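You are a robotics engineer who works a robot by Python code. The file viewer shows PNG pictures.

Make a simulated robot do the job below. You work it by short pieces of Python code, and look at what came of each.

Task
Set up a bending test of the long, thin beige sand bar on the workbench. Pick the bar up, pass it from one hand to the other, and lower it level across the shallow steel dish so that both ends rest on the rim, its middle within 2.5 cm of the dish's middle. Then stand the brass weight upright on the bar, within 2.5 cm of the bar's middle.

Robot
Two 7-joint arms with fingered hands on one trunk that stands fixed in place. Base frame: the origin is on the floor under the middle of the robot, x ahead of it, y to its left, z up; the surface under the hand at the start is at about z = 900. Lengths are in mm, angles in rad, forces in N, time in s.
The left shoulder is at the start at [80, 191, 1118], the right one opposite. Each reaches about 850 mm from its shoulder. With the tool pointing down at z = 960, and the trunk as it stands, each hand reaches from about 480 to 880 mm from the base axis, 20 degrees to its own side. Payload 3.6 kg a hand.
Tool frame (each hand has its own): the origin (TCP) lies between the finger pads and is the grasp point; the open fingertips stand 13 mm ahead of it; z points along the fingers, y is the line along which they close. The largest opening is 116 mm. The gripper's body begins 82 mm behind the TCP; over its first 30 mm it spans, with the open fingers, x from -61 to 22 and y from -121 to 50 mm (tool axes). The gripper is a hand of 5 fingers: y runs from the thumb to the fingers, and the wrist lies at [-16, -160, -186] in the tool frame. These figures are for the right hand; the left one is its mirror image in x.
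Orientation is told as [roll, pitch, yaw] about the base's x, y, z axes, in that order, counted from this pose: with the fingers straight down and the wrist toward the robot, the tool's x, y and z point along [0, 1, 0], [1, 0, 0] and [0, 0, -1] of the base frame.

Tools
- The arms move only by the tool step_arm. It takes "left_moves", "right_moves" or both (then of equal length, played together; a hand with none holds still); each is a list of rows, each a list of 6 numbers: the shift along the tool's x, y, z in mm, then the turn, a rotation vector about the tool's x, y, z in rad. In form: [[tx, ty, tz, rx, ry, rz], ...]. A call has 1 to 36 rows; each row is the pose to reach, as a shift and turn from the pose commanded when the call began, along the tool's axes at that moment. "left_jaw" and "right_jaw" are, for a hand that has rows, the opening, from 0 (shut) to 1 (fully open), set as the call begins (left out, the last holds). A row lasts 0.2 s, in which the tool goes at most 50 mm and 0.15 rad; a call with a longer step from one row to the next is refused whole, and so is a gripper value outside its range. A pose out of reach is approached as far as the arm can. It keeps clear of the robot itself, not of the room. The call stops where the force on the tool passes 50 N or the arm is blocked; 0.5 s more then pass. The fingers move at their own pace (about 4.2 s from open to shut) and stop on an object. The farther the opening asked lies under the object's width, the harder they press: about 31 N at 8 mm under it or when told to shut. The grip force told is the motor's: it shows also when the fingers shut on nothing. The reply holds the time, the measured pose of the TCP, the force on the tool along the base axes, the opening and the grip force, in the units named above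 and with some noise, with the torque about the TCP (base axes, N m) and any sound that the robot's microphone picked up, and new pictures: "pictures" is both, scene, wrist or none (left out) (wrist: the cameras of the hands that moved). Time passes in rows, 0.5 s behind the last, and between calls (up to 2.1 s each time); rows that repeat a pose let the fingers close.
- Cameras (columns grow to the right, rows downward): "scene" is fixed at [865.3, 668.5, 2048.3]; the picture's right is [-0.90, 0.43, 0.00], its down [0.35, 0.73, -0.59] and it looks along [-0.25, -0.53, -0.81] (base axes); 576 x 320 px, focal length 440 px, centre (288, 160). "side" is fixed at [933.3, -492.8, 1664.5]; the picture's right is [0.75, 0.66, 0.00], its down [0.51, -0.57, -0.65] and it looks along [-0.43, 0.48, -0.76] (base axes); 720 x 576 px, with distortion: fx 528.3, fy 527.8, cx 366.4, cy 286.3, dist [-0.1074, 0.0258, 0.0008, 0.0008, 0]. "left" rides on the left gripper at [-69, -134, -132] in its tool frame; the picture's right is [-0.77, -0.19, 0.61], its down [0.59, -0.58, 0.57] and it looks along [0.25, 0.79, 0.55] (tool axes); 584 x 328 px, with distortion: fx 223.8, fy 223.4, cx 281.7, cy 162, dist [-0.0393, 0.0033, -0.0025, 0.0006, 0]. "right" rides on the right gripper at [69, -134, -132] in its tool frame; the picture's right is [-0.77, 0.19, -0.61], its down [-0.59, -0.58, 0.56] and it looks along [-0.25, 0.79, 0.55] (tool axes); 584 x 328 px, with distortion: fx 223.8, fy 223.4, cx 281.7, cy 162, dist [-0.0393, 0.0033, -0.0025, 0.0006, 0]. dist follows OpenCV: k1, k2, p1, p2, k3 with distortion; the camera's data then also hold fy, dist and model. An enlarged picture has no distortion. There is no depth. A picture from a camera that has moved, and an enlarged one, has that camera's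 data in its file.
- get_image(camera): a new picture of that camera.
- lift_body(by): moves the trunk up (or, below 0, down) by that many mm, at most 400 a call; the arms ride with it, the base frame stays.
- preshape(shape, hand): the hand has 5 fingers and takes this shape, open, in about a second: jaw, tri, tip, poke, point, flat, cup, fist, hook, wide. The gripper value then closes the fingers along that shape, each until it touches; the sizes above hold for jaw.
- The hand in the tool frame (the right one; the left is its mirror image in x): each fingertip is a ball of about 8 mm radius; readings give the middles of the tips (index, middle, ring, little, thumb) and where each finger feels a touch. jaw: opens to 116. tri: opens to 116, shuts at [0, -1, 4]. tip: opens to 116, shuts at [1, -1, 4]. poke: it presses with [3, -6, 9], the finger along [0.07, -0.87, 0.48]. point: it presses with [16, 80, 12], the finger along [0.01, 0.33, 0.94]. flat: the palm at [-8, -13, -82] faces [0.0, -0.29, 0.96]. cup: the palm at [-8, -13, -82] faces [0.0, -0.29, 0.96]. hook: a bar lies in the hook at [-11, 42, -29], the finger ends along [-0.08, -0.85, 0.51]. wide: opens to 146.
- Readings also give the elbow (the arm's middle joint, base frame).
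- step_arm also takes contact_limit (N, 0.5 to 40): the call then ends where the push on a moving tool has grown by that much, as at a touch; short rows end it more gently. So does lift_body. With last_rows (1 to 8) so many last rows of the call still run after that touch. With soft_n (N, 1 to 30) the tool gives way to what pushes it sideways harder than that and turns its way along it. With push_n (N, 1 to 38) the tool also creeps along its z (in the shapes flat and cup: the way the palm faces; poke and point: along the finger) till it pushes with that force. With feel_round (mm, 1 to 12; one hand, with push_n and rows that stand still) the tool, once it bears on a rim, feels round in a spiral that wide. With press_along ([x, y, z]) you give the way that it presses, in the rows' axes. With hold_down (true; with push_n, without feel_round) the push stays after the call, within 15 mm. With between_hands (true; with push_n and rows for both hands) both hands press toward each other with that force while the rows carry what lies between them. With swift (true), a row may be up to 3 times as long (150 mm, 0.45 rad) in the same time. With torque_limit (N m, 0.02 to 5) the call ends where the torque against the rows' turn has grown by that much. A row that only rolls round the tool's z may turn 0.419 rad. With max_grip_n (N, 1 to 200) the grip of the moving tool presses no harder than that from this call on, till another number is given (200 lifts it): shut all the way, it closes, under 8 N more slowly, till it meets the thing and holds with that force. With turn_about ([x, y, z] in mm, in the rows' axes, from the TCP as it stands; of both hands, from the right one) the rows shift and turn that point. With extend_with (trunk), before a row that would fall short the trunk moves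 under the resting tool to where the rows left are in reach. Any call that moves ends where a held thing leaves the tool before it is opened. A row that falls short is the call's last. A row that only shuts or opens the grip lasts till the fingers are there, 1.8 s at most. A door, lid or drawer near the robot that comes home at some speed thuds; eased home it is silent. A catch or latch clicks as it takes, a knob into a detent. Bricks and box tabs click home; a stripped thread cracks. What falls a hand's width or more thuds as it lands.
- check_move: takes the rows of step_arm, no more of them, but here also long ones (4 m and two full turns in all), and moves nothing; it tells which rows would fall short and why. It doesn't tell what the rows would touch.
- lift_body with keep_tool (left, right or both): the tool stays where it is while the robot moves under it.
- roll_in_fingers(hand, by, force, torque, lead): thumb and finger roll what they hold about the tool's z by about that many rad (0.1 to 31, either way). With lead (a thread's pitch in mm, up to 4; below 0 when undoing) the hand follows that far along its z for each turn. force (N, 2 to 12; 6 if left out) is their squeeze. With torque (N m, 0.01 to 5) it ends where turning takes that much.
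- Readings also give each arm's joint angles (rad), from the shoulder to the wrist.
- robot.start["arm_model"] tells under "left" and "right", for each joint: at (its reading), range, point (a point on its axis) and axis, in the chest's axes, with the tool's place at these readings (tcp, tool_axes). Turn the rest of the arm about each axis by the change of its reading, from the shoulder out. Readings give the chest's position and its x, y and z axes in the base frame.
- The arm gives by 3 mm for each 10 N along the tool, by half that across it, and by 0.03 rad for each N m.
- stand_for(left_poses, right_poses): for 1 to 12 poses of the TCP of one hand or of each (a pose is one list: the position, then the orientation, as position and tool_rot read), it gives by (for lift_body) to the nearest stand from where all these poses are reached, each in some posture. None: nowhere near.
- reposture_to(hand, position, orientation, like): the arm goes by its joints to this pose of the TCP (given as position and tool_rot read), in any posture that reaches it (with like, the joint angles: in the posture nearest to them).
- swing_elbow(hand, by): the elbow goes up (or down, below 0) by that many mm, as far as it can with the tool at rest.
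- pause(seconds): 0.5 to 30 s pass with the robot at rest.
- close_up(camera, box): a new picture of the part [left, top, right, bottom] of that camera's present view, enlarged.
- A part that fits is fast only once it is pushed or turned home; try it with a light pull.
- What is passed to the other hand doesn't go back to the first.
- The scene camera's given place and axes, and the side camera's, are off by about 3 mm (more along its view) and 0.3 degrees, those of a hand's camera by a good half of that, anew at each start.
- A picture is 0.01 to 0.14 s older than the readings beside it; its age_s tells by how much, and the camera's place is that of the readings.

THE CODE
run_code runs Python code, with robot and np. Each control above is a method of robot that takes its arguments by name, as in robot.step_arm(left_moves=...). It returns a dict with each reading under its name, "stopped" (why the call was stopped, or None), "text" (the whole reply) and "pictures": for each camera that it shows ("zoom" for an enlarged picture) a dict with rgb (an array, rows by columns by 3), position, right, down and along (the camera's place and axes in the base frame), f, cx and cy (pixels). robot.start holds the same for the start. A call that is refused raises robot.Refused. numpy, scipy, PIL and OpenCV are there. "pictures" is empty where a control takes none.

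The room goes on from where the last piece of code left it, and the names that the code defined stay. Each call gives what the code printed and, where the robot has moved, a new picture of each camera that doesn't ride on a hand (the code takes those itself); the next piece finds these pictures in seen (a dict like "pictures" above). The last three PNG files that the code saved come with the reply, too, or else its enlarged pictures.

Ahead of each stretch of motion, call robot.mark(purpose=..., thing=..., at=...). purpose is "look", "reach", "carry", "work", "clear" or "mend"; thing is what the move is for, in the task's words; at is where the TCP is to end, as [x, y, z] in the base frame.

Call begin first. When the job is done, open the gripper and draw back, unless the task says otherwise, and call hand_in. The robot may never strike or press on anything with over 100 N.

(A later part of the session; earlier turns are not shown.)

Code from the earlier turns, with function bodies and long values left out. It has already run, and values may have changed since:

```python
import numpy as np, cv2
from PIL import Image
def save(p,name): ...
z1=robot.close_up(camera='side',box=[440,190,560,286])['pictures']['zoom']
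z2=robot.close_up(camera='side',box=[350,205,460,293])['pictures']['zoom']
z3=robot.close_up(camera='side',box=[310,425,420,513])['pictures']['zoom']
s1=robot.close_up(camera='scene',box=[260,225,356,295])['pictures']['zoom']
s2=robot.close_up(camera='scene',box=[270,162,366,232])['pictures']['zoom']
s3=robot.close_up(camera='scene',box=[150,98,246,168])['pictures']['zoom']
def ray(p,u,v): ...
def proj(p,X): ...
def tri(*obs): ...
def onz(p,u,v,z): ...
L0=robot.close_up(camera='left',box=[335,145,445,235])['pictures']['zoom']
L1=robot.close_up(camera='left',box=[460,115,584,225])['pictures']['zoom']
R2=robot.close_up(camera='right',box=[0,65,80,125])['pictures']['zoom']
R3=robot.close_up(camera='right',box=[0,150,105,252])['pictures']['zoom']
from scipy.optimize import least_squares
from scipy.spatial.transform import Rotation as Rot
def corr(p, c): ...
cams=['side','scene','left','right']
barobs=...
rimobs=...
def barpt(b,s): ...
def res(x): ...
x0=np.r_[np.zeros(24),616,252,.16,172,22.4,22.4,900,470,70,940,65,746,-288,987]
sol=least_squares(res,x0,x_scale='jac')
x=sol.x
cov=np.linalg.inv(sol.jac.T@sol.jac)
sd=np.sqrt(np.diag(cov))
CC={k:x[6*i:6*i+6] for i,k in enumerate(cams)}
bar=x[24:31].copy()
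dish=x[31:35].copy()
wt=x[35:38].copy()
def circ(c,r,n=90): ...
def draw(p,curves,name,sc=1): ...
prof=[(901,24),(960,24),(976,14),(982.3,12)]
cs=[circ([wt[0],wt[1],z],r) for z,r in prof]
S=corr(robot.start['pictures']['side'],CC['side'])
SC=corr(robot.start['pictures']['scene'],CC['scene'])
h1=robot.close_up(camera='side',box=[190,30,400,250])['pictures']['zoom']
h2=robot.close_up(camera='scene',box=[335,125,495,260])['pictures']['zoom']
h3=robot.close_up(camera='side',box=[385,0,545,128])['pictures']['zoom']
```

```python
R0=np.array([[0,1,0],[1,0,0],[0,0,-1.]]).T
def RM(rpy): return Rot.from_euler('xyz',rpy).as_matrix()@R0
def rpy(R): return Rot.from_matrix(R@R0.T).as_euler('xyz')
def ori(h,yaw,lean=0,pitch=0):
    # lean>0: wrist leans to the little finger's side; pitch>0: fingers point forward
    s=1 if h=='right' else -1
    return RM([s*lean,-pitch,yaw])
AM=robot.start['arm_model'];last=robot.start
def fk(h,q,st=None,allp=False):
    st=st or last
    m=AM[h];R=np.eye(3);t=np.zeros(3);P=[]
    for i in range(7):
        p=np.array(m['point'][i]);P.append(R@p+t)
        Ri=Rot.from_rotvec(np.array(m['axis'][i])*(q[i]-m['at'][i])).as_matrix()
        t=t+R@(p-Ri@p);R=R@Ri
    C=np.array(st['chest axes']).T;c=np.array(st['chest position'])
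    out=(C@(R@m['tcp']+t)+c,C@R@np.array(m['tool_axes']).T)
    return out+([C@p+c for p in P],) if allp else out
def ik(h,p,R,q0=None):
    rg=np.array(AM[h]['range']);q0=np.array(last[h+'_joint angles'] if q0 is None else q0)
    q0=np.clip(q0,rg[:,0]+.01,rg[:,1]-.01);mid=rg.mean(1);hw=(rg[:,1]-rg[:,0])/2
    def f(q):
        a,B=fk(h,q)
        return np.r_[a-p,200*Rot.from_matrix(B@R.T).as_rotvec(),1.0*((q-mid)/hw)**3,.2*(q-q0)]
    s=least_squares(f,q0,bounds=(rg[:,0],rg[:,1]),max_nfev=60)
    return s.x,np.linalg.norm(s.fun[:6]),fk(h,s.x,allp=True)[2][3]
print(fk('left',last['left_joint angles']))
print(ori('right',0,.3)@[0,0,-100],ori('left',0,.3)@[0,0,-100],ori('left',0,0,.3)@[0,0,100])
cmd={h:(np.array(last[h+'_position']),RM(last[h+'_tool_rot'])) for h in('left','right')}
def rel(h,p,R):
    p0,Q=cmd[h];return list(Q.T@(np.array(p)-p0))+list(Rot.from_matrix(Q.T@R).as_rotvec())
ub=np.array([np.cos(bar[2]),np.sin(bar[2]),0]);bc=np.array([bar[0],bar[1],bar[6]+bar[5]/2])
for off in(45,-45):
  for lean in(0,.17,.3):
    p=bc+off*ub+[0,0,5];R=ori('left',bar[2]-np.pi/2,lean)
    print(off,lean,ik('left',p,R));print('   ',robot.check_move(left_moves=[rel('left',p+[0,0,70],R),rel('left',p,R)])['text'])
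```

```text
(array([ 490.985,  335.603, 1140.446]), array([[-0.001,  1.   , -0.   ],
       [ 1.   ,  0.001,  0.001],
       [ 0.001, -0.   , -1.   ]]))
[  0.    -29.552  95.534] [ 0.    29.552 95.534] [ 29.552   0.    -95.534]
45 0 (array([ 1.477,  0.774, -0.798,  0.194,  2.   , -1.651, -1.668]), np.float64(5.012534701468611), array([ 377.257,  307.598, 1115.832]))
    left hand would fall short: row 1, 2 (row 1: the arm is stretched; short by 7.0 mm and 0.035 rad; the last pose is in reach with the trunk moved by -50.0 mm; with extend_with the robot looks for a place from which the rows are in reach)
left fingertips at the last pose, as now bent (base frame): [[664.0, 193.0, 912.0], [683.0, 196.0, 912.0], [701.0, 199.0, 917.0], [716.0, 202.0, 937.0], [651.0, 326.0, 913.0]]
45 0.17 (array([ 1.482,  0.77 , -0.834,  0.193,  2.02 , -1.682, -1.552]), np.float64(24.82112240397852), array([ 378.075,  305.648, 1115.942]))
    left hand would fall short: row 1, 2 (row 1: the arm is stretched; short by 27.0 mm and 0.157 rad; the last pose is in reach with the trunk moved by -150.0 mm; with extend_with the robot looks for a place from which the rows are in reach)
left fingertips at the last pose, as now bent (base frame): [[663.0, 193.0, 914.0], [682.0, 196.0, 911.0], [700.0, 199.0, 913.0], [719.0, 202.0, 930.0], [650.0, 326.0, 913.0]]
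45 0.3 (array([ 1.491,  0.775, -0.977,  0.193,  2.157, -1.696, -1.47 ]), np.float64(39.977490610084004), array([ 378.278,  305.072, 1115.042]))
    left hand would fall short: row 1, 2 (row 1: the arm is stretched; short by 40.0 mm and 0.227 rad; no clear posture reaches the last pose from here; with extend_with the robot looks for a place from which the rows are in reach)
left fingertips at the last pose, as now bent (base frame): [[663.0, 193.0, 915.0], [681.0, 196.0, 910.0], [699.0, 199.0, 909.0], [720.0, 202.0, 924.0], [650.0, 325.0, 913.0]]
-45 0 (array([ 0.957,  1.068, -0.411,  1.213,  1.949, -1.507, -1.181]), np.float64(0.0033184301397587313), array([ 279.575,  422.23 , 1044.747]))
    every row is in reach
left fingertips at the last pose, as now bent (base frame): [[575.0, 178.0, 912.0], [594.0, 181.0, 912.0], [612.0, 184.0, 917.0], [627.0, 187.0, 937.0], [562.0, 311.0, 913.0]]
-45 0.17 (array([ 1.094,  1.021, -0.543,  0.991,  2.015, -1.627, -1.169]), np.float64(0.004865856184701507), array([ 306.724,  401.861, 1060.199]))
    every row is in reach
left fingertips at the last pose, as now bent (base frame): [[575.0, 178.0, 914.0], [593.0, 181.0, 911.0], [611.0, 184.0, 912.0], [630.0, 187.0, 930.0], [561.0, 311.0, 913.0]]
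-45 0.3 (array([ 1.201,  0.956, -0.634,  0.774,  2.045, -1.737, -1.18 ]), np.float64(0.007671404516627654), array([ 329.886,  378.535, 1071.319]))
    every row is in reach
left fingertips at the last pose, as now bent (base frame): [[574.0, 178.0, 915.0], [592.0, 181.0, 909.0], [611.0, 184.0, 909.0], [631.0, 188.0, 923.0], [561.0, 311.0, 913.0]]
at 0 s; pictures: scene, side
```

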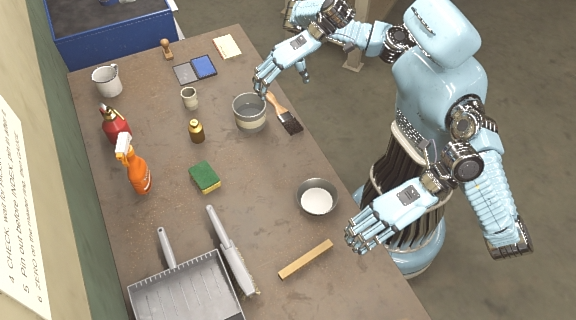

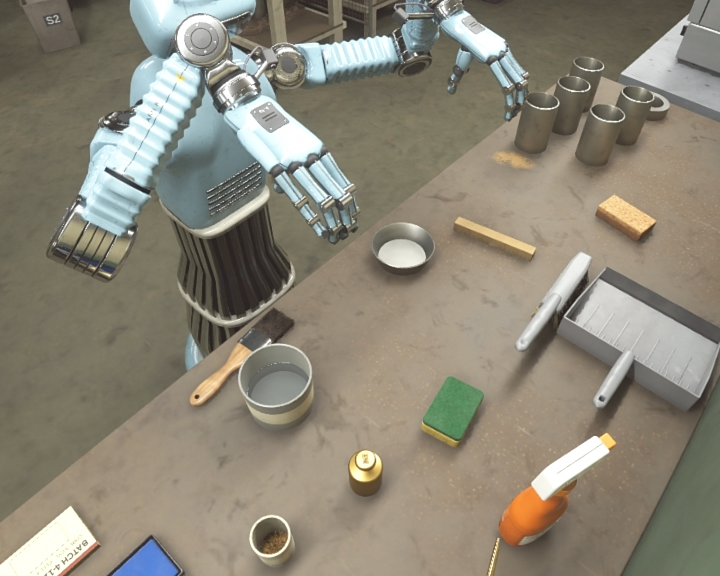

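```python
for a in (0.1,0,-.15,-.3):
  u=np.array([np.cos(a),np.sin(a),0])
  for c in ([530,80,1020],):
    c=np.array(c,float)
    pl=c-52*u;Rl=ori('left',a-np.pi/2);pr=c+42*u;Rr=ori('right',a+np.pi/2,.08)
    print(a,c);print('  L',ik('left',pl,Rl));print('  R',ik('right',pr,Rr))
    print('  ',robot.check_move(left_moves=[rel('left',pl,Rl)]*3,right_moves=[rel('right',pr+[30,-100,80],Rr),rel('right',pr+[15,0,50],Rr),rel('right',pr,Rr)])['text'].split('\n')[0:2])
    print('  place',ik('right',np.r_[dish[:2],951]+42*u,Rr))
for yaw in (0,.3,.6,.9):
    print(yaw,'pick',ik('right',[747,-289,945],ori('right',yaw)),'\n   put',ik('right',[502,97,1000],ori('right',yaw)),'\n   above',ik('right',[502,97,1080],ori('right',yaw)))
```

```text
0.1 [ 530.   80. 1020.]
  L (array([ 1.081,  1.075, -0.431,  1.865,  1.92 , -1.343, -0.516]), np.float64(0.00148199861342017), array([ 296.103,  415.028, 1070.543]))
  R (array([ 1.528,  0.52 , -0.709,  1.059,  1.875, -1.457, -0.809]), np.float64(0.0031714279241413105), array([ 397.919, -231.64 , 1106.731]))
   ['every row is in reach', 'left fingertips at the last pose, as now bent (base frame): [[476.0, 7.0, 1016.0], [495.0, 9.0, 1016.0], [513.0, 11.0, 1021.0], [528.0, 12.0, 1041.0], [471.0, 140.0, 1017.0]]']
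  place (array([ 1.367,  0.511, -0.735,  1.25 ,  1.789, -1.34 , -0.758]), np.float64(0.0022472581938161942), array([ 387.567, -244.162, 1055.433]))
0 [ 530.   80. 1020.]
  L (array([ 1.108,  1.063, -0.454,  1.794,  1.989, -1.399, -0.642]), np.float64(0.0019522904871950098), array([ 301.598,  410.457, 1073.278]))
  R (array([ 1.486,  0.568, -0.698,  1.182,  1.825, -1.39 , -0.676]), np.float64(0.0025073137699827774), array([ 393.94 , -250.   , 1098.755]))
   ['every row is in reach', 'left fingertips at the last pose, as now bent (base frame): [[469.0, 13.0, 1016.0], [488.0, 13.0, 1016.0], [506.0, 13.0, 1021.0], [522.0, 13.0, 1041.0], [478.0, 146.0, 1017.0]]']
  place (array([ 1.33 ,  0.554, -0.729,  1.357,  1.729, -1.277, -0.626]), np.float64(0.0018402396031878558), array([ 382.443, -260.328, 1049.161]))
-0.15 [ 530.   80. 1020.]
  L (array([ 1.165,  1.047, -0.512,  1.683,  2.083, -1.486, -0.824]), np.float64(0.002668993342875007), array([ 311.242,  402.508, 1081.351]))
  R (array([ 1.436,  0.637, -0.695,  1.347,  1.741, -1.297, -0.471]), np.float64(0.0018417828634156052), array([ 386.947, -274.409, 1091.064]))
   ['every row is in reach', 'left fingertips at the last pose, as now bent (base frame): [[460.0, 23.0, 1016.0], [478.0, 20.0, 1016.0], [496.0, 17.0, 1021.0], [512.0, 15.0, 1041.0], [488.0, 153.0, 1017.0]]']
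  place (array([ 1.288,  0.618, -0.735,  1.505,  1.631, -1.188, -0.417]), np.float64(0.001387473181707687), array([ 374.647, -282.653, 1044.23 ]))
-0.3 [ 530.   80. 1020.]
  L (array([ 1.239,  1.032, -0.597,  1.565,  2.168, -1.577, -0.999]), np.float64(0.0034832751408715432), array([ 322.186,  392.756, 1093.431]))
  R (array([ 1.406,  0.705, -0.712,  1.496,  1.647, -1.213, -0.254]), np.float64(0.0013845756347051503), array([ 379.508, -296.092, 1089.408]))
   ['every row is in reach', 'left fingertips at the last pose, as now bent (base frame): [[452.0, 34.0, 1016.0], [470.0, 28.0, 1016.0], [487.0, 23.0, 1021.0], [503.0, 18.0, 1041.0], [500.0, 158.0, 1017.0]]']
  place (array([ 1.266,  0.686, -0.765,  1.641,  1.52 , -1.105, -0.187]), np.float64(0.001017500448259048), array([ 367.584, -302.977, 1045.783]))
0 pick (array([ 1.154,  0.999, -0.628,  1.293,  0.919, -1.057,  0.459]), np.float64(0.010333355865330084), array([ 318.16 , -391.812, 1067.453])) 
   put (array([ 2.079,  0.587, -1.508,  2.017,  1.081, -1.535,  1.937]), np.float64(0.0041696492751777565), array([ 376.843, -196.795, 1260.827])) 
   above (array([ 2.239,  0.657, -1.454,  1.942,  1.274, -1.516,  1.803]), np.float64(0.002652816828874242), array([ 349.861, -205.06 , 1311.62 ]))
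0.3 pick (array([ 1.127,  0.951, -0.466,  1.128,  1.186, -1.041, -0.096]), np.float64(0.008026130686853462), array([ 321.028, -385.269, 1057.29 ])) 
   put (array([ 1.908,  0.723, -1.377,  2.11 ,  0.957, -1.395,  1.618]), np.float64(0.003003535390255162), array([ 382.581, -251.52 , 1223.188])) 
   above (array([ 2.063,  0.78 , -1.301,  2.032,  1.177, -1.393,  1.501]), np.float64(0.0021213242782651444), array([ 362.593, -255.105, 1273.166]))
0.6 pick (array([ 1.219,  0.858, -0.339,  0.805,  1.39 , -1.179, -0.671]), np.float64(0.0025858811656362143), array([ 343.77 , -358.43 , 1067.731])) 
   put (array([ 1.682,  0.808, -1.171,  2.119,  0.958, -1.243,  1.19 ]), np.float64(0.011566557365973276), array([ 380.373, -295.75 , 1168.681])) 
   above (array([ 1.868,  0.857, -1.125,  2.04 ,  1.195, -1.251,  1.116]), np.float64(0.001477572594735056), array([ 368.479, -293.447, 1227.293]))
0.9 pick (array([ 1.496,  0.739, -0.206,  0.19 ,  1.367, -1.345, -1.286]), np.float64(10.280237193524345), array([ 378.236, -306.56 , 1130.609])) 
   put (array([ 1.504,  0.829, -0.987,  2.044,  1.129, -1.103,  0.696]), np.float64(0.0014557812340957616), array([ 373.125, -318.201, 1124.739])) 
   above (array([ 1.695,  0.87 , -0.955,  1.966,  1.344, -1.146,  0.656]), np.float64(0.0005605106400068036), array([ 371.21 , -312.486, 1183.911]))
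at 0 s; pictures: scene, side
```

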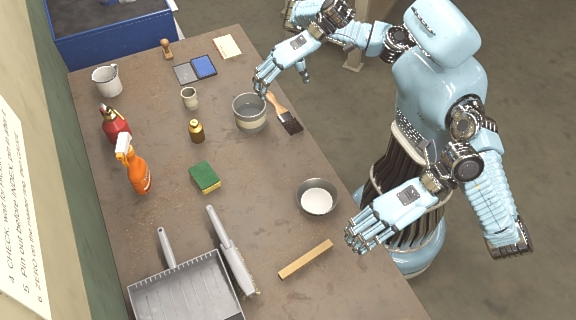

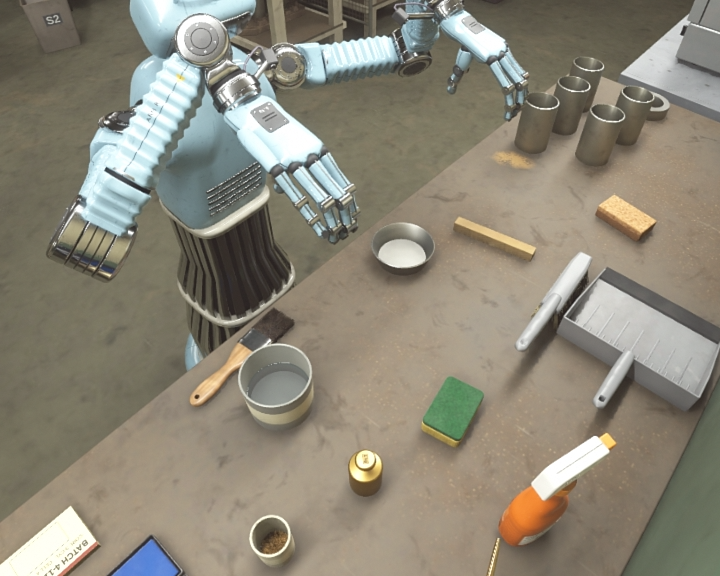

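```python
from scipy.interpolate import PchipInterpolator
from scipy.spatial.transform import Slerp
def mkpath(h,wps,n=None,vmax=42,wmax=.125,start=None):
    p0,Q0=start or cmd[h]
    P=np.array([p0]+[np.array(w[0],float) for w in wps]);Rs=[Q0]+[w[1] for w in wps]
    RV=np.array([Rot.from_matrix(Q0.T@R).as_rotvec() for R in Rs])
    seg=np.maximum(np.linalg.norm(np.diff(P,axis=0),axis=1)/vmax,np.linalg.norm(np.diff(RV,axis=0),axis=1)/wmax)+1e-6
    s=np.r_[0,np.cumsum(seg)];f=PchipInterpolator(s,np.c_[P,RV])
    ss=np.linspace(0,s[-1],600);F=f(ss);d=np.diff(F,axis=0)
    c=np.r_[0,np.cumsum(np.maximum(np.linalg.norm(d[:,:3],axis=1)/vmax,np.linalg.norm(d[:,3:],axis=1)/wmax)+1e-9)]
    if n is None: n=int(np.ceil(c[-1]+2.2))
    i=np.arange(n);v=np.minimum(1,np.minimum((i+1)/2.5,(n-i-.3)/3.2));t=np.cumsum(v)/v.sum()*c[-1]
    F=f(np.interp(t,c,ss))
    return [(r[:3],Q0@Rot.from_rotvec(r[3:]).as_matrix()) for r in F]
def show(r,hs=('left','right')):
    print('stopped',r['stopped'],'clock',r['clock'],{k:v for k,v in r.items() if 'sound' in k})
    for h in hs:
        print(h,{k[len(h)+1:]:v for k,v in r.items() if k.startswith(h+'_')})
        print('   cmd',cmd[h][0],rpy(cmd[h][1]))
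    print(r['chest position'])
def chk(**paths):
    return robot.check_move(**{h+'_moves':[rel(h,*w) for w in p] for h,p in paths.items()})['text']
def go(left=None,right=None,**kw):
    global last
    paths={h:p for h,p in(('left',left),('right',right)) if p}
    r=robot.step_arm(**{h+'_moves':[[float(a) for a in rel(h,*w)] for w in p] for h,p in paths.items()},**kw)
    for h,p in paths.items():
        cmd[h]=(np.array(p[-1][0]),p[-1][1]) if not r['stopped'] else (np.array(r[h+'_position']),RM(r[h+'_tool_rot']))
    last=r;show(r);return r
gL=bc-51*ub;gL[2]=916;RgL=ori('left',bar[2]-np.pi/2)
pth=mkpath('left',[(gL+[0,0,45],RgL)])
print(len(pth));t=chk(left=pth);print(t)
if t.startswith('every'):
    robot.mark(purpose='reach',thing='sand bar',at=[float(a) for a in gL])
    r=go(left=pth,left_jaw=.48,pictures='wrist')
    Image.fromarray(r['pictures']['left']['rgb']).resize((1168,656),Image.LANCZOS).save('a.png')
    za=robot.close_up(camera='side',box=[420,150,560,280])['pictures']['zoom'];save(za,'b.png')
```

```text
14
every row is in reach
left fingertips at the last pose, as now bent (base frame): [[569.0, 177.0, 957.0], [588.0, 180.0, 957.0], [606.0, 183.0, 962.0], [621.0, 186.0, 982.0], [556.0, 310.0, 958.0]]
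stopped None clock 3.1 {}
left {'position': [567.4, 243.3, 963.0], 'tool_rot': [-0.002, -0.006, -1.407], 'wrist_force': [-0.3, 0.4, 0.2], 'moment': [-0.04, -0.01, 0.02], 'finger_gap': 55.8, 'grip_force': 0.2, 'shape': 'jaw', 'fingertips': [[-8.0, 34.7, 5.5], [10.4, 36.0, 4.1], [26.5, 35.4, 0.2], [44.0, 39.1, -16.9], [0.0, -35.8, 5.0]], 'joint angles': [0.955, 0.901, -0.035, 1.25, 1.682, -1.777, -1.04], 'elbow': [298.3, 394.3, 1019.9]}
   cmd [567.377 245.146 961.   ] [ 0.     0.    -1.405]
right {'position': [504.2, -123.7, 1178.6], 'tool_rot': [0.0, -0.002, 0.0], 'wrist_force': [0.4, -0.4, -0.9], 'moment': [0.01, 0.0, -0.02], 'finger_gap': 116.1, 'grip_force': 0.0, 'shape': 'jaw', 'fingertips': [[8.3, 66.3, 4.8], [-10.2, 66.1, 5.3], [-28.3, 66.1, 0.2], [-44.5, 66.0, -20.2], [0.5, -66.9, 4.1]], 'joint angles': [1.609, 1.045, -0.45, 2.098, 1.213, -2.011, 1.129], 'elbow': [335.3, -368.2, 1185.5]}
   cmd [ 504.1 -123.4 1178.4] [ 0.    -0.002  0.   ]
[46.7, -0.1, 1117.9]
at 3 s; pictures: scene, side, a.png, b.png
```

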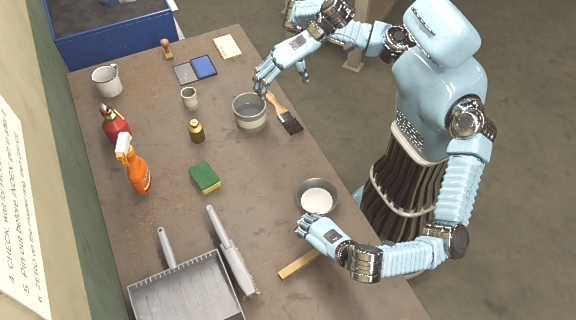

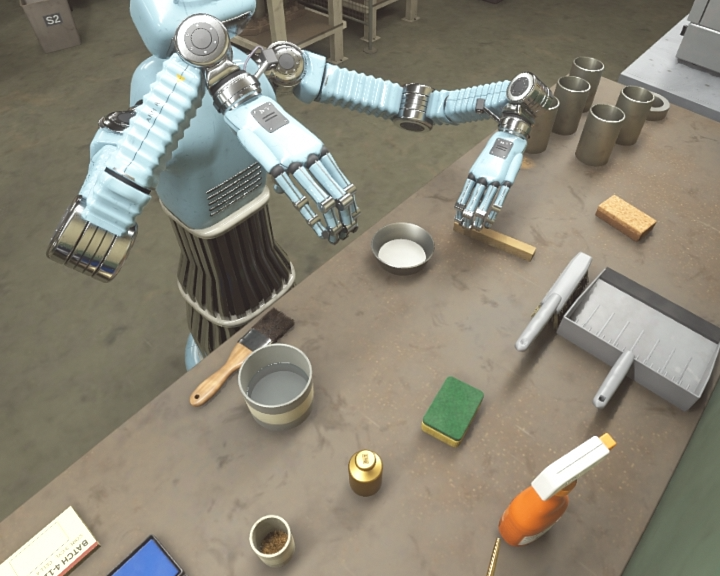

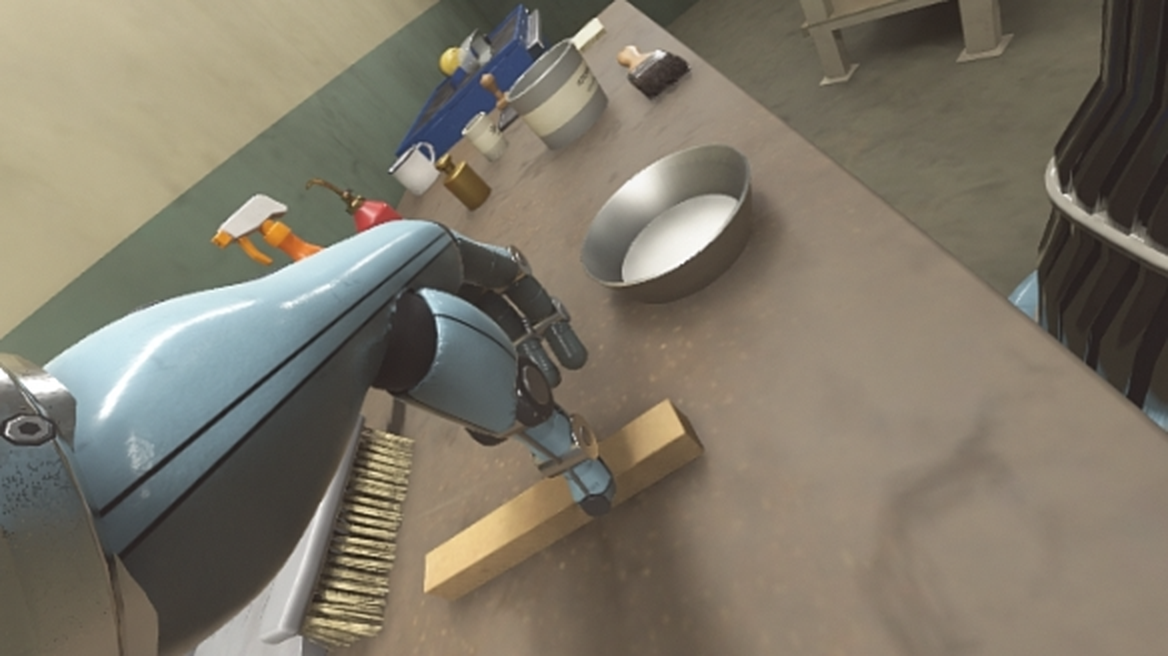

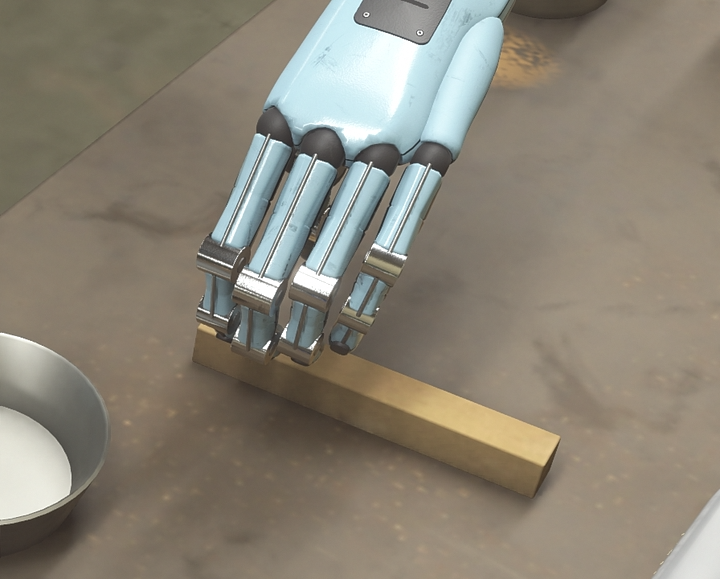

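```python
La=robot.close_up(camera='left',box=[195,185,375,310])['pictures']['zoom']
def boxcurves(c,R,dims=bar[3:6]):
    out=[]
    for ax in range(3):
        o=[i for i in range(3) if i!=ax]
        for s1_ in(-1,1):
            for s2_ in(-1,1):
                e=np.zeros((2,3));e[:,ax]=[-1,1];e[:,o[0]]=s1_;e[:,o[1]]=s2_
                out.append(c+(e*dims/2)@R.T)
    return out
Rb=Rot.from_euler('z',bar[2]).as_matrix()
draw(corr(La,CC['left']),boxcurves(bc,Rb),'a.png',2)
print(La['position'],r['pictures']['left']['position'],cmd['left'][0]+cmd['left'][1]@[-69,-134,-132])
```

```text
[ 476.4  365.7 1093.8] [ 476.4  365.7 1093.8] [ 477.219  365.928 1093.   ]
at 3 s; pictures: a.png
```

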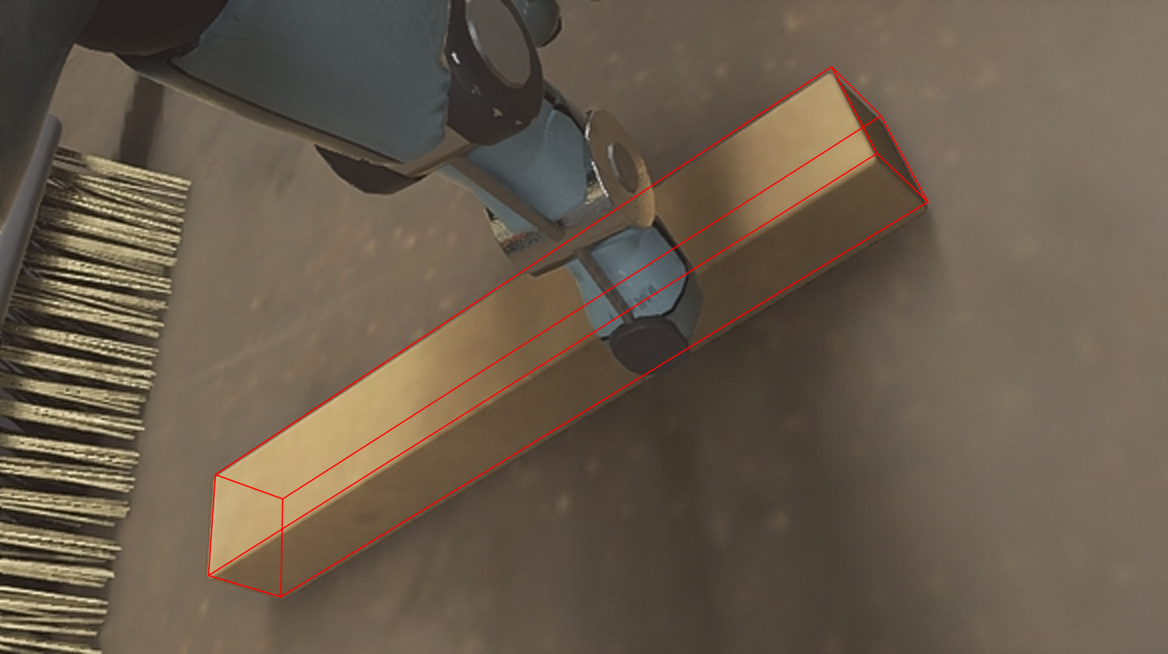

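```python
r=go(left=mkpath('left',[(gL,RgL)],n=5),left_jaw=.34)
if not r['stopped'] and np.linalg.norm(r['left_wrist_force'])<4:
    r=go(left=[(gL,RgL)]*2,left_jaw=0,max_grip_n=20,pictures='wrist')
    print(r['text'])
La=robot.close_up(camera='left',box=[170,135,380,280])['pictures']['zoom']
draw(corr(La,CC['left']),boxcurves(bc,Rb),'a.png',2)
za=robot.close_up(camera='side',box=[430,180,550,280])['pictures']['zoom'];draw(corr(za,CC['side']),boxcurves(bc,Rb),'b.png',1.3)
```

```text
stopped None clock 4.4 {}
left {'position': [568.3, 243.7, 915.8], 'tool_rot': [-0.003, -0.006, -1.405], 'wrist_force': [0.5, -0.4, 0.5], 'moment': [0.04, -0.01, -0.02], 'finger_gap': 39.5, 'grip_force': 0.1, 'shape': 'jaw', 'fingertips': [[-9.1, 27.3, 5.2], [8.6, 27.2, 4.8], [27.1, 29.9, 0.1], [44.6, 30.4, -16.2], [0.5, -28.4, 3.8]], 'joint angles': [0.883, 0.864, -0.045, 1.237, 1.648, -1.723, -1.114], 'elbow': [288.9, 392.7, 998.0]}
   cmd [567.377 245.146 916.   ] [ 0.     0.    -1.405]
right {'position': [504.3, -123.6, 1178.5], 'tool_rot': [0.0, -0.002, 0.0], 'wrist_force': [0.6, 0.1, -0.2], 'moment': [-0.02, 0.04, -0.01], 'finger_gap': 116.1, 'grip_force': 0.1, 'shape': 'jaw', 'fingertips': [[8.3, 66.3, 4.8], [-10.2, 66.1, 5.3], [-28.3, 66.1, 0.2], [-44.5, 66.0, -20.2], [0.5, -66.9, 4.1]], 'joint angles': [1.609, 1.045, -0.45, 2.098, 1.213, -2.011, 1.129], 'elbow': [335.3, -368.2, 1185.5]}
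   cmd [ 504.1 -123.4 1178.4] [ 0.    -0.002  0.   ]
[46.7, 0.1, 1117.8]
stopped None clock 6.5 {}
left {'position': [568.0, 242.3, 915.4], 'tool_rot': [-0.002, -0.006, -1.405], 'wrist_force': [-0.3, -0.1, -0.9], 'mean force': [-0.05, -0.06, 0.13], 'moment': [-0.01, -0.03, -0.02], 'finger_gap': 10.6, 'grip_force': 19.6, 'shape': 'jaw', 'fingertips': [[-9.3, 13.4, 5.3], [10.1, 13.3, 5.5], [27.3, 13.2, -0.2], [44.1, 9.0, -17.6], [0.1, -20.3, 4.2]], 'touch': [[-9.8, 7.7, 4.0], [8.7, 7.4, 4.6], [27.7, 8.3, -1.3], None, [0.3, -15.0, 3.4]], 'joint angles': [0.88, 0.864, -0.044, 1.246, 1.649, -1.723, -1.11], 'elbow': [287.3, 393.8, 996.3]}
   cmd [567.377 245.146 916.   ] [ 0.     0.    -1.405]
right {'position': [504.3, -123.6, 1178.5], 'tool_rot': [0.0, 0.0, 0.0], 'wrist_force': [0.4, -0.3, 0.2], 'mean force': [-0.02, 0.09, -0.09], 'moment': [0.01, -0.01, -0.01], 'finger_gap': 116.1, 'grip_force': 0.0, 'shape': 'jaw', 'fingertips': [[8.3, 66.3, 4.8], [-10.2, 66.1, 5.3], [-28.3, 66.1, 0.2], [-44.5, 66.0, -20.2], [0.5, -66.9, 4.1]], 'joint angles': [1.609, 1.045, -0.45, 2.098, 1.213, -2.011, 1.129], 'elbow': [335.3, -368.2, 1185.5]}
   cmd [ 504.1 -123.4 1178.4] [ 0.    -0.002  0.   ]
[46.7, -0.0, 1117.8]
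clock: 6.5
left_position: [568.0, 242.3, 915.4]
left_tool_rot: [-0.002, -0.006, -1.405]
left_wrist_force: [-0.3, -0.1, -0.9]
left_mean force: [-0.05, -0.06, 0.13]
left_moment: [-0.01, -0.03, -0.02]
left_finger_gap: 10.6
left_grip_force: 19.6
left_shape: jaw
left_fingertips: [[-9.3, 13.4, 5.3], [10.1, 13.3, 5.5], [27.3, 13.2, -0.2], [44.1, 9.0, -17.6], [0.1, -20.3, 4.2]]
left_touch: [[-9.8, 7.7, 4.0], [8.7, 7.4, 4.6], [27.7, 8.3, -1.3], -, [0.3, -15.0, 3.4]]
left_joint angles: [0.88, 0.864, -0.044, 1.246, 1.649, -1.723, -1.11]
left_elbow: [287.3, 393.8, 996.3]
right_position: [504.3, -123.6, 1178.5]
right_tool_rot: [0.0, 0.0, 0.0]
right_wrist_force: [0.4, -0.3, 0.2]
right_mean force: [-0.02, 0.09, -0.09]
right_moment: [0.01, -0.01, -0.01]
right_finger_gap: 116.1
right_grip_force: 0.0
right_shape: jaw
right_fingertips: [[8.3, 66.3, 4.8], [-10.2, 66.1, 5.3], [-28.3, 66.1, 0.2], [-44.5, 66.0, -20.2], [0.5, -66.9, 4.1]]
right_joint angles: [1.609, 1.045, -0.45, 2.098, 1.213, -2.011, 1.129]
right_elbow: [335.3, -368.2, 1185.5]
left joints allow a turn about the tool's z of: [0.524, -1.92]
trunk travel left (down, up): [-310.0, 452.0]
chest position: [46.7, -0.0, 1117.8]
chest axes: [[0.9886, 0.0, -0.1509], [0.0, 1.0, -0.0001], [0.1509, 0.0001, 0.9886]]
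at 6 s; pictures: scene, side, a.png, b.png
```

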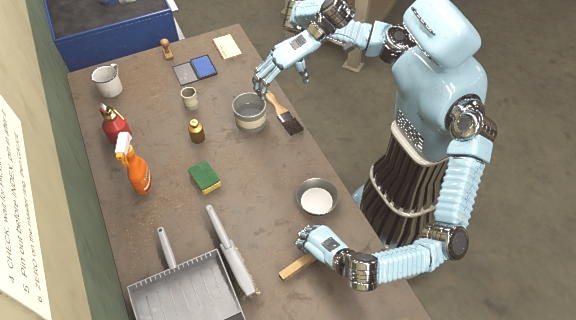

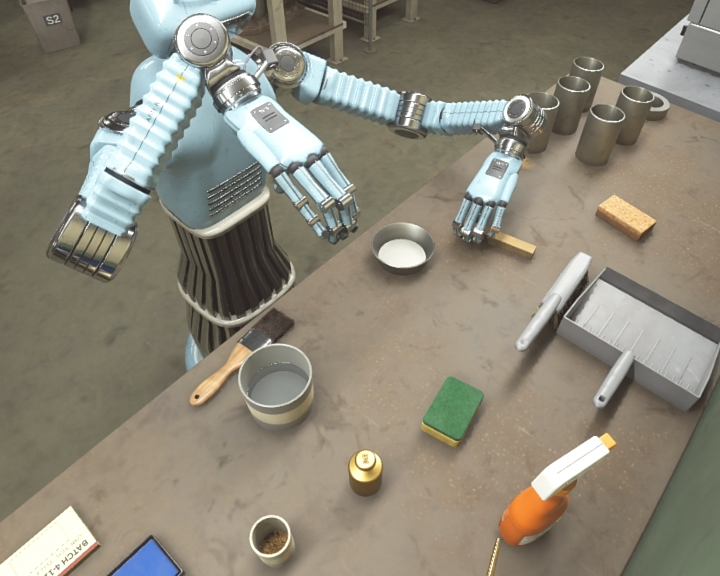

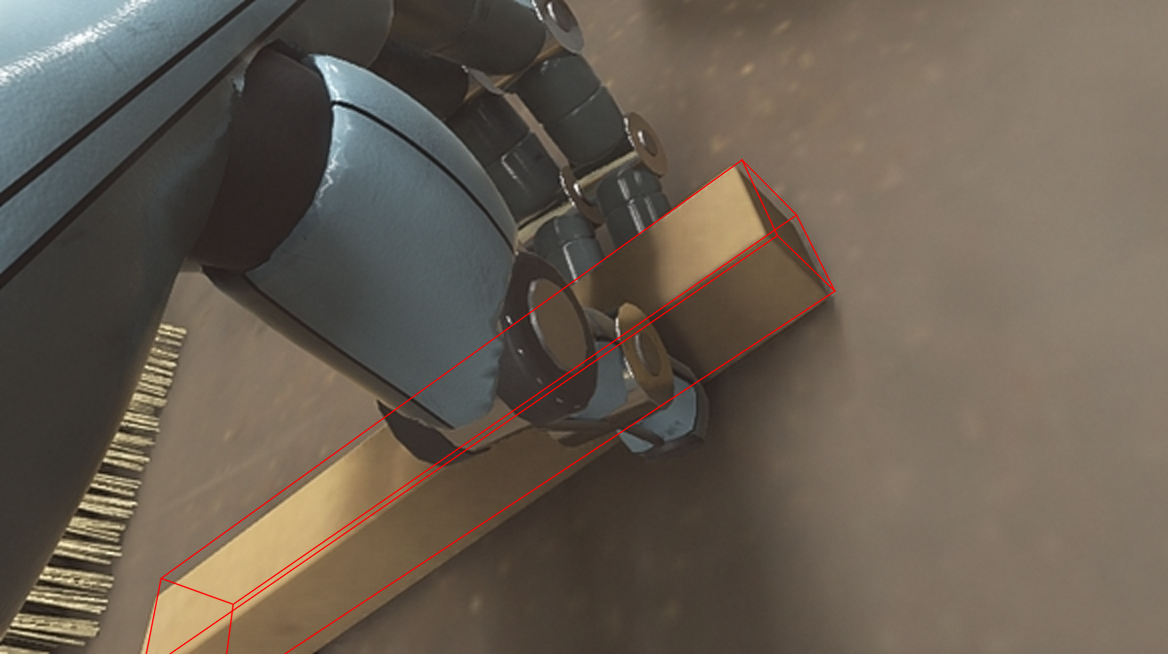

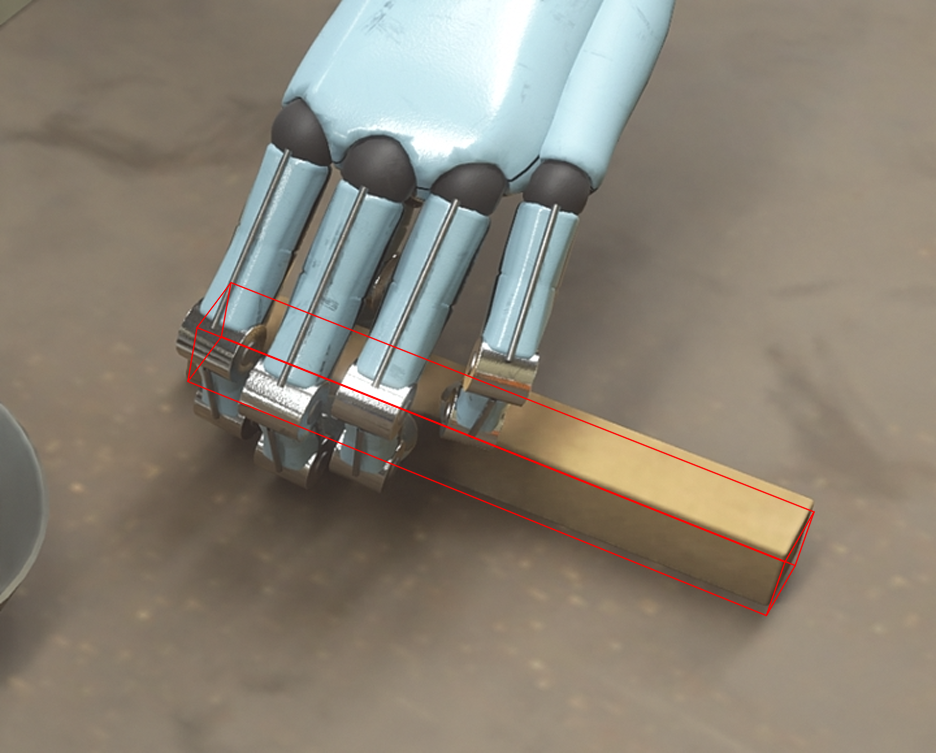

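```python
from scipy.spatial import cKDTree
def cloud(h):
    g=np.array([[x,y,z] for x in np.linspace(-61,24,10) for y in np.linspace(-91,85,19) for z in np.linspace(-132,12,16)])
    rng=np.random.default_rng(0);sp=rng.normal(size=(300,3));sp/=np.linalg.norm(sp,axis=1)[:,None]
    g=np.r_[g,sp*24+[74,-148,-142],sp*55+[-16,-160,-186],sp*42+[-16,-120,-150]]
    if h=='left': g[:,0]*=-1
    return g
CL={h:cloud(h) for h in('left','right')}
def W(h,w): return w[0]+CL[h]@w[1].T
def clear(l,r_): return cKDTree(W('left',l)).query(W('right',r_))[0].min()
a=-.1;u=np.array([np.cos(a),np.sin(a),0]);hc=np.array([530,90,1015.])
hL=hc-51*u+[0,0,4.5];RhL=ori('left',a-np.pi/2)
RhR=ori('right',a+np.pi/2,.08);preR=hc+58*u+[0,0,55]
n=16
pl=mkpath('left',[(gL+[0,0,35],RgL),(gL+[-20,-35,90],ori('left',-1.47)),(hL,RhL)],n=n)
pr=mkpath('right',[([590,-30,1125],ori('right',.85,.04)),(preR,RhR)],n=n)
for l,r_ in zip(pl,pr): print(l[0],r_[0],rpy(r_[1]),round(clear(l,r_)))
print(chk(left=pl,right=pr))
```

```text
[567.377 245.146 922.993] [ 510.942 -120.417 1176.315] [ 0.002 -0.002  0.043] 274
[567.377 245.146 936.977] [ 524.266 -113.767 1171.918] [ 0.006 -0.002  0.128] 257
[567.274 244.964 954.45 ] [ 539.98  -104.258 1166.019] [ 0.01  -0.001  0.235] 235
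[564.631 240.31  971.004] [ 554.265  -93.544 1159.706] [ 0.015 -0.001  0.341] 209
[560.    232.173 985.732] [ 566.71   -81.757 1153.013] [ 0.02  -0.     0.448] 180
[554.016 221.695 998.336] [ 576.906  -69.03  1145.977] [0.025 0.    0.555] 149
[ 546.409  208.471 1006.515] [ 584.443  -55.496 1138.633] [0.031 0.001 0.661] 116
[ 537.835  193.742 1010.392] [ 588.911  -41.288 1131.015] [0.036 0.    0.768] 83
[ 529.113  178.886 1013.349] [ 590.     -26.495 1123.148] [ 0.041 -0.     0.875] 53
[ 520.297  163.958 1015.581] [ 589.978  -10.151 1114.775] [ 0.047 -0.     0.981] 32
[ 511.418  148.99  1017.222] [ 589.871    7.994 1105.831] [ 0.053 -0.     1.088] 18
[ 502.498  134.    1018.368] [ 589.609   27.687 1096.383] [0.06  0.    1.195] 10
[ 493.55   119.    1019.091] [ 589.122   48.68  1086.498] [0.068 0.001 1.301] 10
[ 485.986  106.342 1019.412] [ 588.485   67.22  1077.865] [0.074 0.    1.391] 15
[ 481.219   98.373 1019.493] [ 587.958   79.211 1072.311] [0.078 0.    1.448] 21
[ 479.255   95.092 1019.5  ] [ 587.71   84.21 1070.  ] [0.08  0.    1.471] 24
every row is in reach
left fingertips at the last pose, as now bent (base frame): [[469.0, 82.0, 1015.0], [488.0, 80.0, 1015.0], [505.0, 78.0, 1021.0], [522.0, 80.0, 1037.0], [481.0, 114.0, 1016.0]]
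right fingertips at the last pose, as now bent (base frame): [[584.0, 149.0, 1067.0], [603.0, 148.0, 1065.0], [621.0, 146.0, 1069.0], [638.0, 144.0, 1087.0], [580.0, 16.0, 1067.0]]
at 6 s; pictures: scene, side
```

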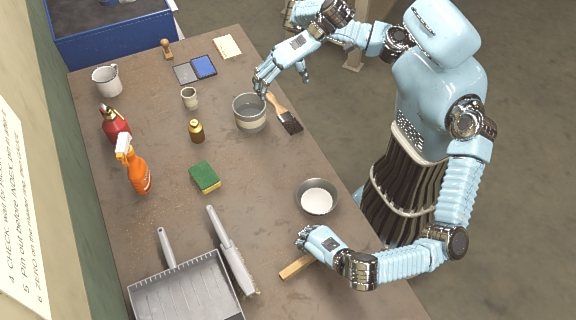

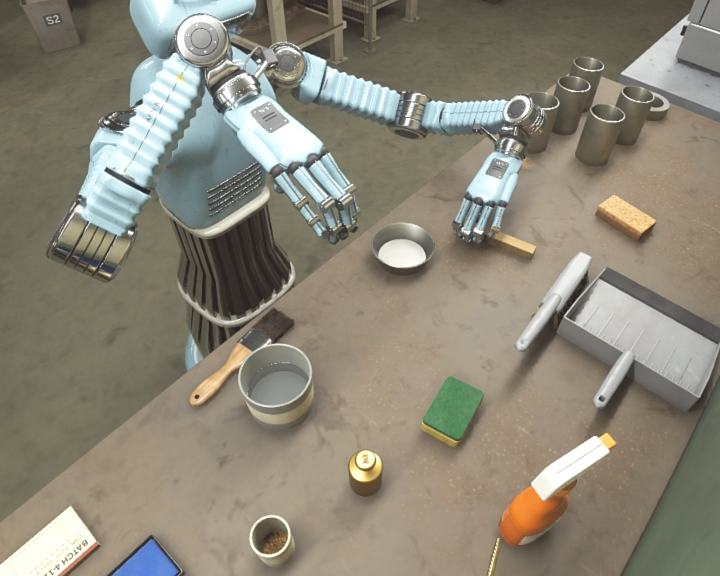

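```python
preR=hc+66*u+[0,0,55]
pl=mkpath('left',[(gL+[0,0,35],RgL),(gL+[-32,-28,90],ori('left',-1.47)),(hL,RhL)],n=n)
pr=mkpath('right',[([603,-35,1125],ori('right',.88,.04)),(preR,RhR)],n=n)
cl=[round(clear(l,r_)) for l,r_ in zip(pl,pr)];print(cl)
t=chk(left=pl,right=pr);print(t)
if min(cl)>=22 and t.startswith('every'):
    robot.mark(purpose='carry',thing='sand bar',at=[float(v) for v in hL])
    r=go(left=pl,right=pr,right_jaw=.48,pictures='wrist')
    Image.fromarray(r['pictures']['right']['rgb']).resize((1168,656),Image.LANCZOS).save('a.png')
    Image.fromarray(r['pictures']['left']['rgb']).resize((1168,656),Image.LANCZOS).save('c.png')
    uv=proj(S,hc)[0]
    za=robot.close_up(camera='side',box=[int(uv[0]-80),int(uv[1]-85),int(uv[0]+80),int(uv[1]+43)])['pictures']['zoom'];save(za,'b.png')
```

```text
[275, 261, 241, 217, 192, 164, 137, 109, 83, 62, 45, 33, 27, 28, 30, 32]
every row is in reach
left fingertips at the last pose, as now bent (base frame): [[469.0, 82.0, 1015.0], [488.0, 80.0, 1015.0], [505.0, 78.0, 1021.0], [522.0, 80.0, 1037.0], [481.0, 114.0, 1016.0]]
right fingertips at the last pose, as now bent (base frame): [[592.0, 149.0, 1067.0], [611.0, 147.0, 1065.0], [629.0, 145.0, 1069.0], [646.0, 143.0, 1087.0], [588.0, 15.0, 1067.0]]
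stopped None clock 10.1 {}
left {'position': [478.7, 93.6, 1021.2], 'tool_rot': [0.0, -0.001, -1.671], 'wrist_force': [-0.1, 0.0, -0.8], 'moment': [-0.02, 0.08, -0.03], 'finger_gap': 10.6, 'grip_force': 19.6, 'shape': 'jaw', 'fingertips': [[-8.1, 13.0, 4.8], [10.1, 13.3, 5.5], [27.3, 13.2, -0.2], [44.1, 9.0, -17.6], [0.1, -20.3, 4.2]], 'touch': [[-8.3, 7.8, 4.7], [9.1, 8.0, 4.6], [27.0, 7.7, -0.5], None, [0.1, -14.8, 3.9]], 'joint angles': [1.052, 0.86, -0.216, 1.702, 1.878, -1.688, -0.689], 'elbow': [320.1, 375.0, 1030.0]}
   cmd [ 479.255   95.092 1019.5  ] [ 0.     0.    -1.671]
right {'position': [594.0, 81.3, 1070.4], 'tool_rot': [0.079, -0.001, 1.476], 'wrist_force': [1.2, -0.6, -0.1], 'moment': [0.01, -0.01, 0.01], 'finger_gap': 56.5, 'grip_force': 0.0, 'shape': 'jaw', 'fingertips': [[8.9, 34.8, 4.9], [-10.0, 35.5, 4.6], [-27.6, 35.6, -0.4], [-44.8, 40.0, -15.5], [-0.2, -37.5, 4.3]], 'joint angles': [1.56, 0.494, -0.536, 1.061, 1.677, -1.494, -0.597], 'elbow': [398.7, -225.1, 1118.8]}
   cmd [ 595.67    83.411 1070.   ] [0.08  0.    1.471]
[46.9, -0.0, 1117.5]
at 10 s; pictures: scene, side, a.png, c.png, b.png
```

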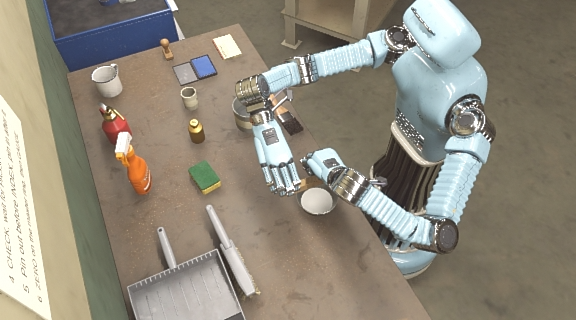

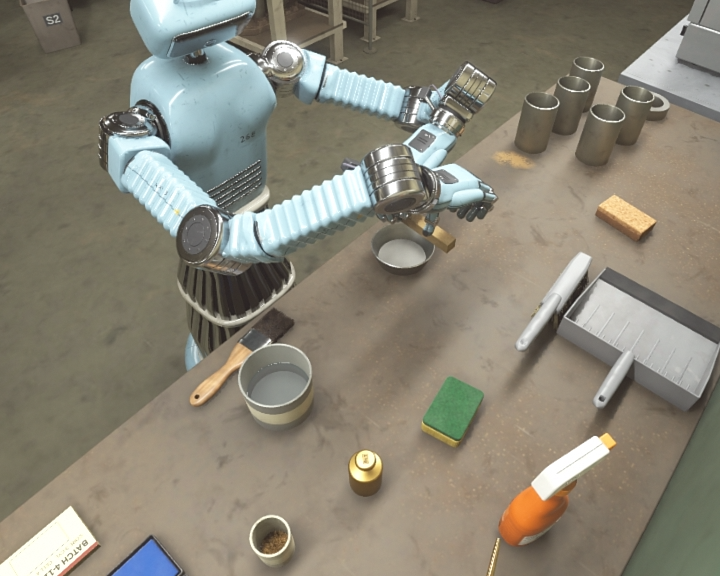

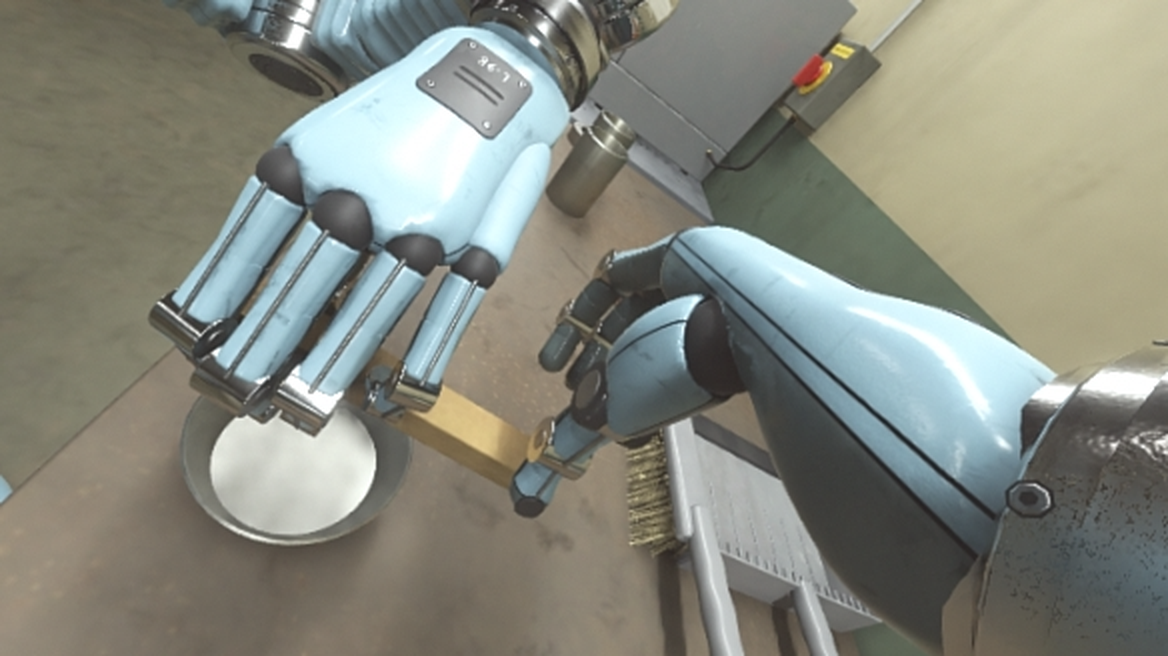

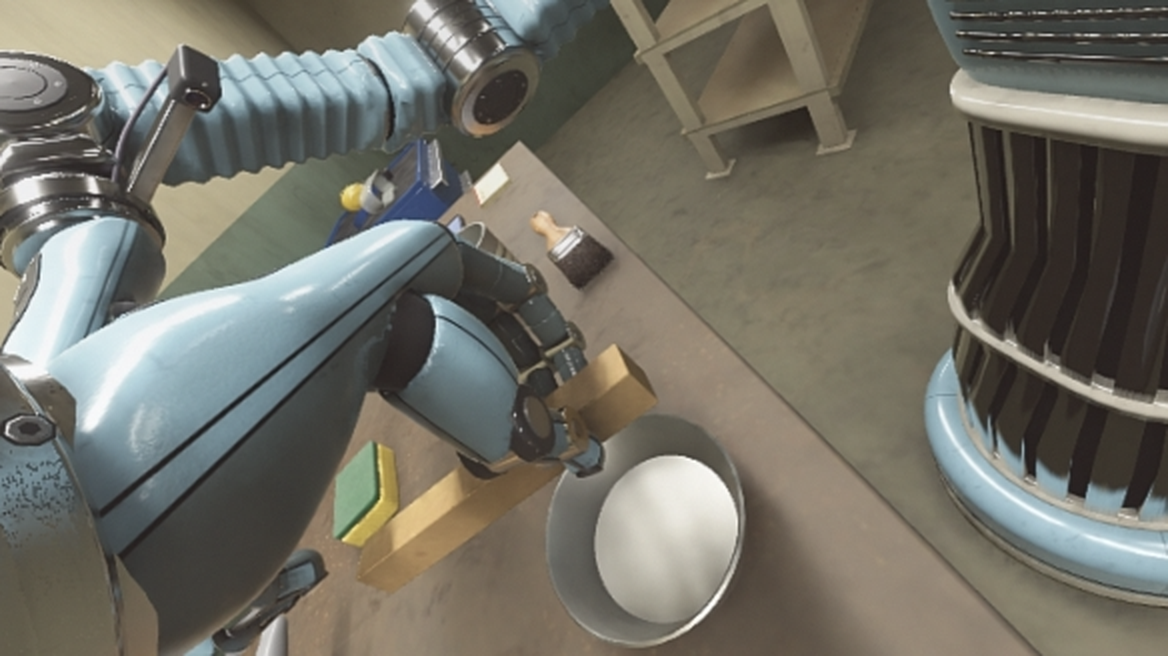

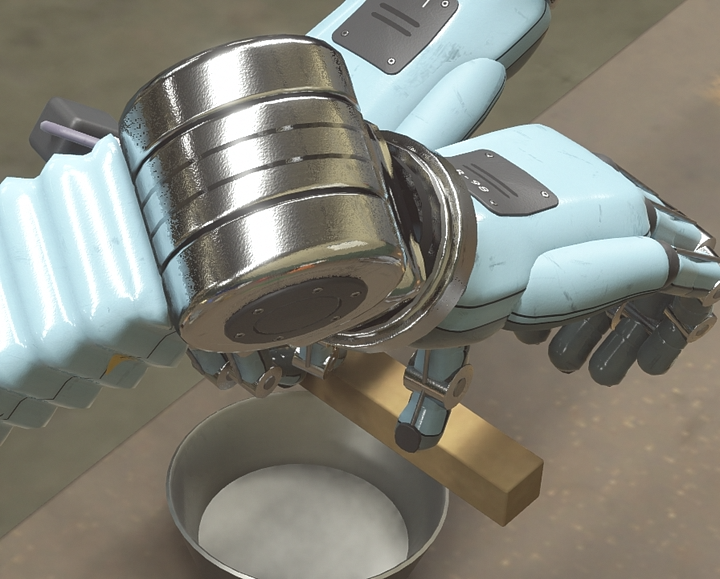

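```python
La=robot.close_up(camera='left',box=[165,160,345,305])['pictures']['zoom']
Ra=robot.close_up(camera='right',box=[165,160,315,265])['pictures']['zoom']
def meas(h,r=None):
    r=r or last
    return np.array(r[h+'_position']),RM(r[h+'_tool_rot'])
p,Q=meas('left');c0=p+Q@[50.5,-3.5,4.5];B0=Rot.from_euler('z',a).as_matrix()
draw(corr(La,CC['left']),boxcurves(c0,B0),'a.png',2);draw(corr(Ra,CC['right']),boxcurves(c0,B0),'b.png',2);draw(corr(za,CC['side']),boxcurves(c0,B0),'c.png',1.5)
```

```text
at 10 s; pictures: a.png, b.png, c.png
```

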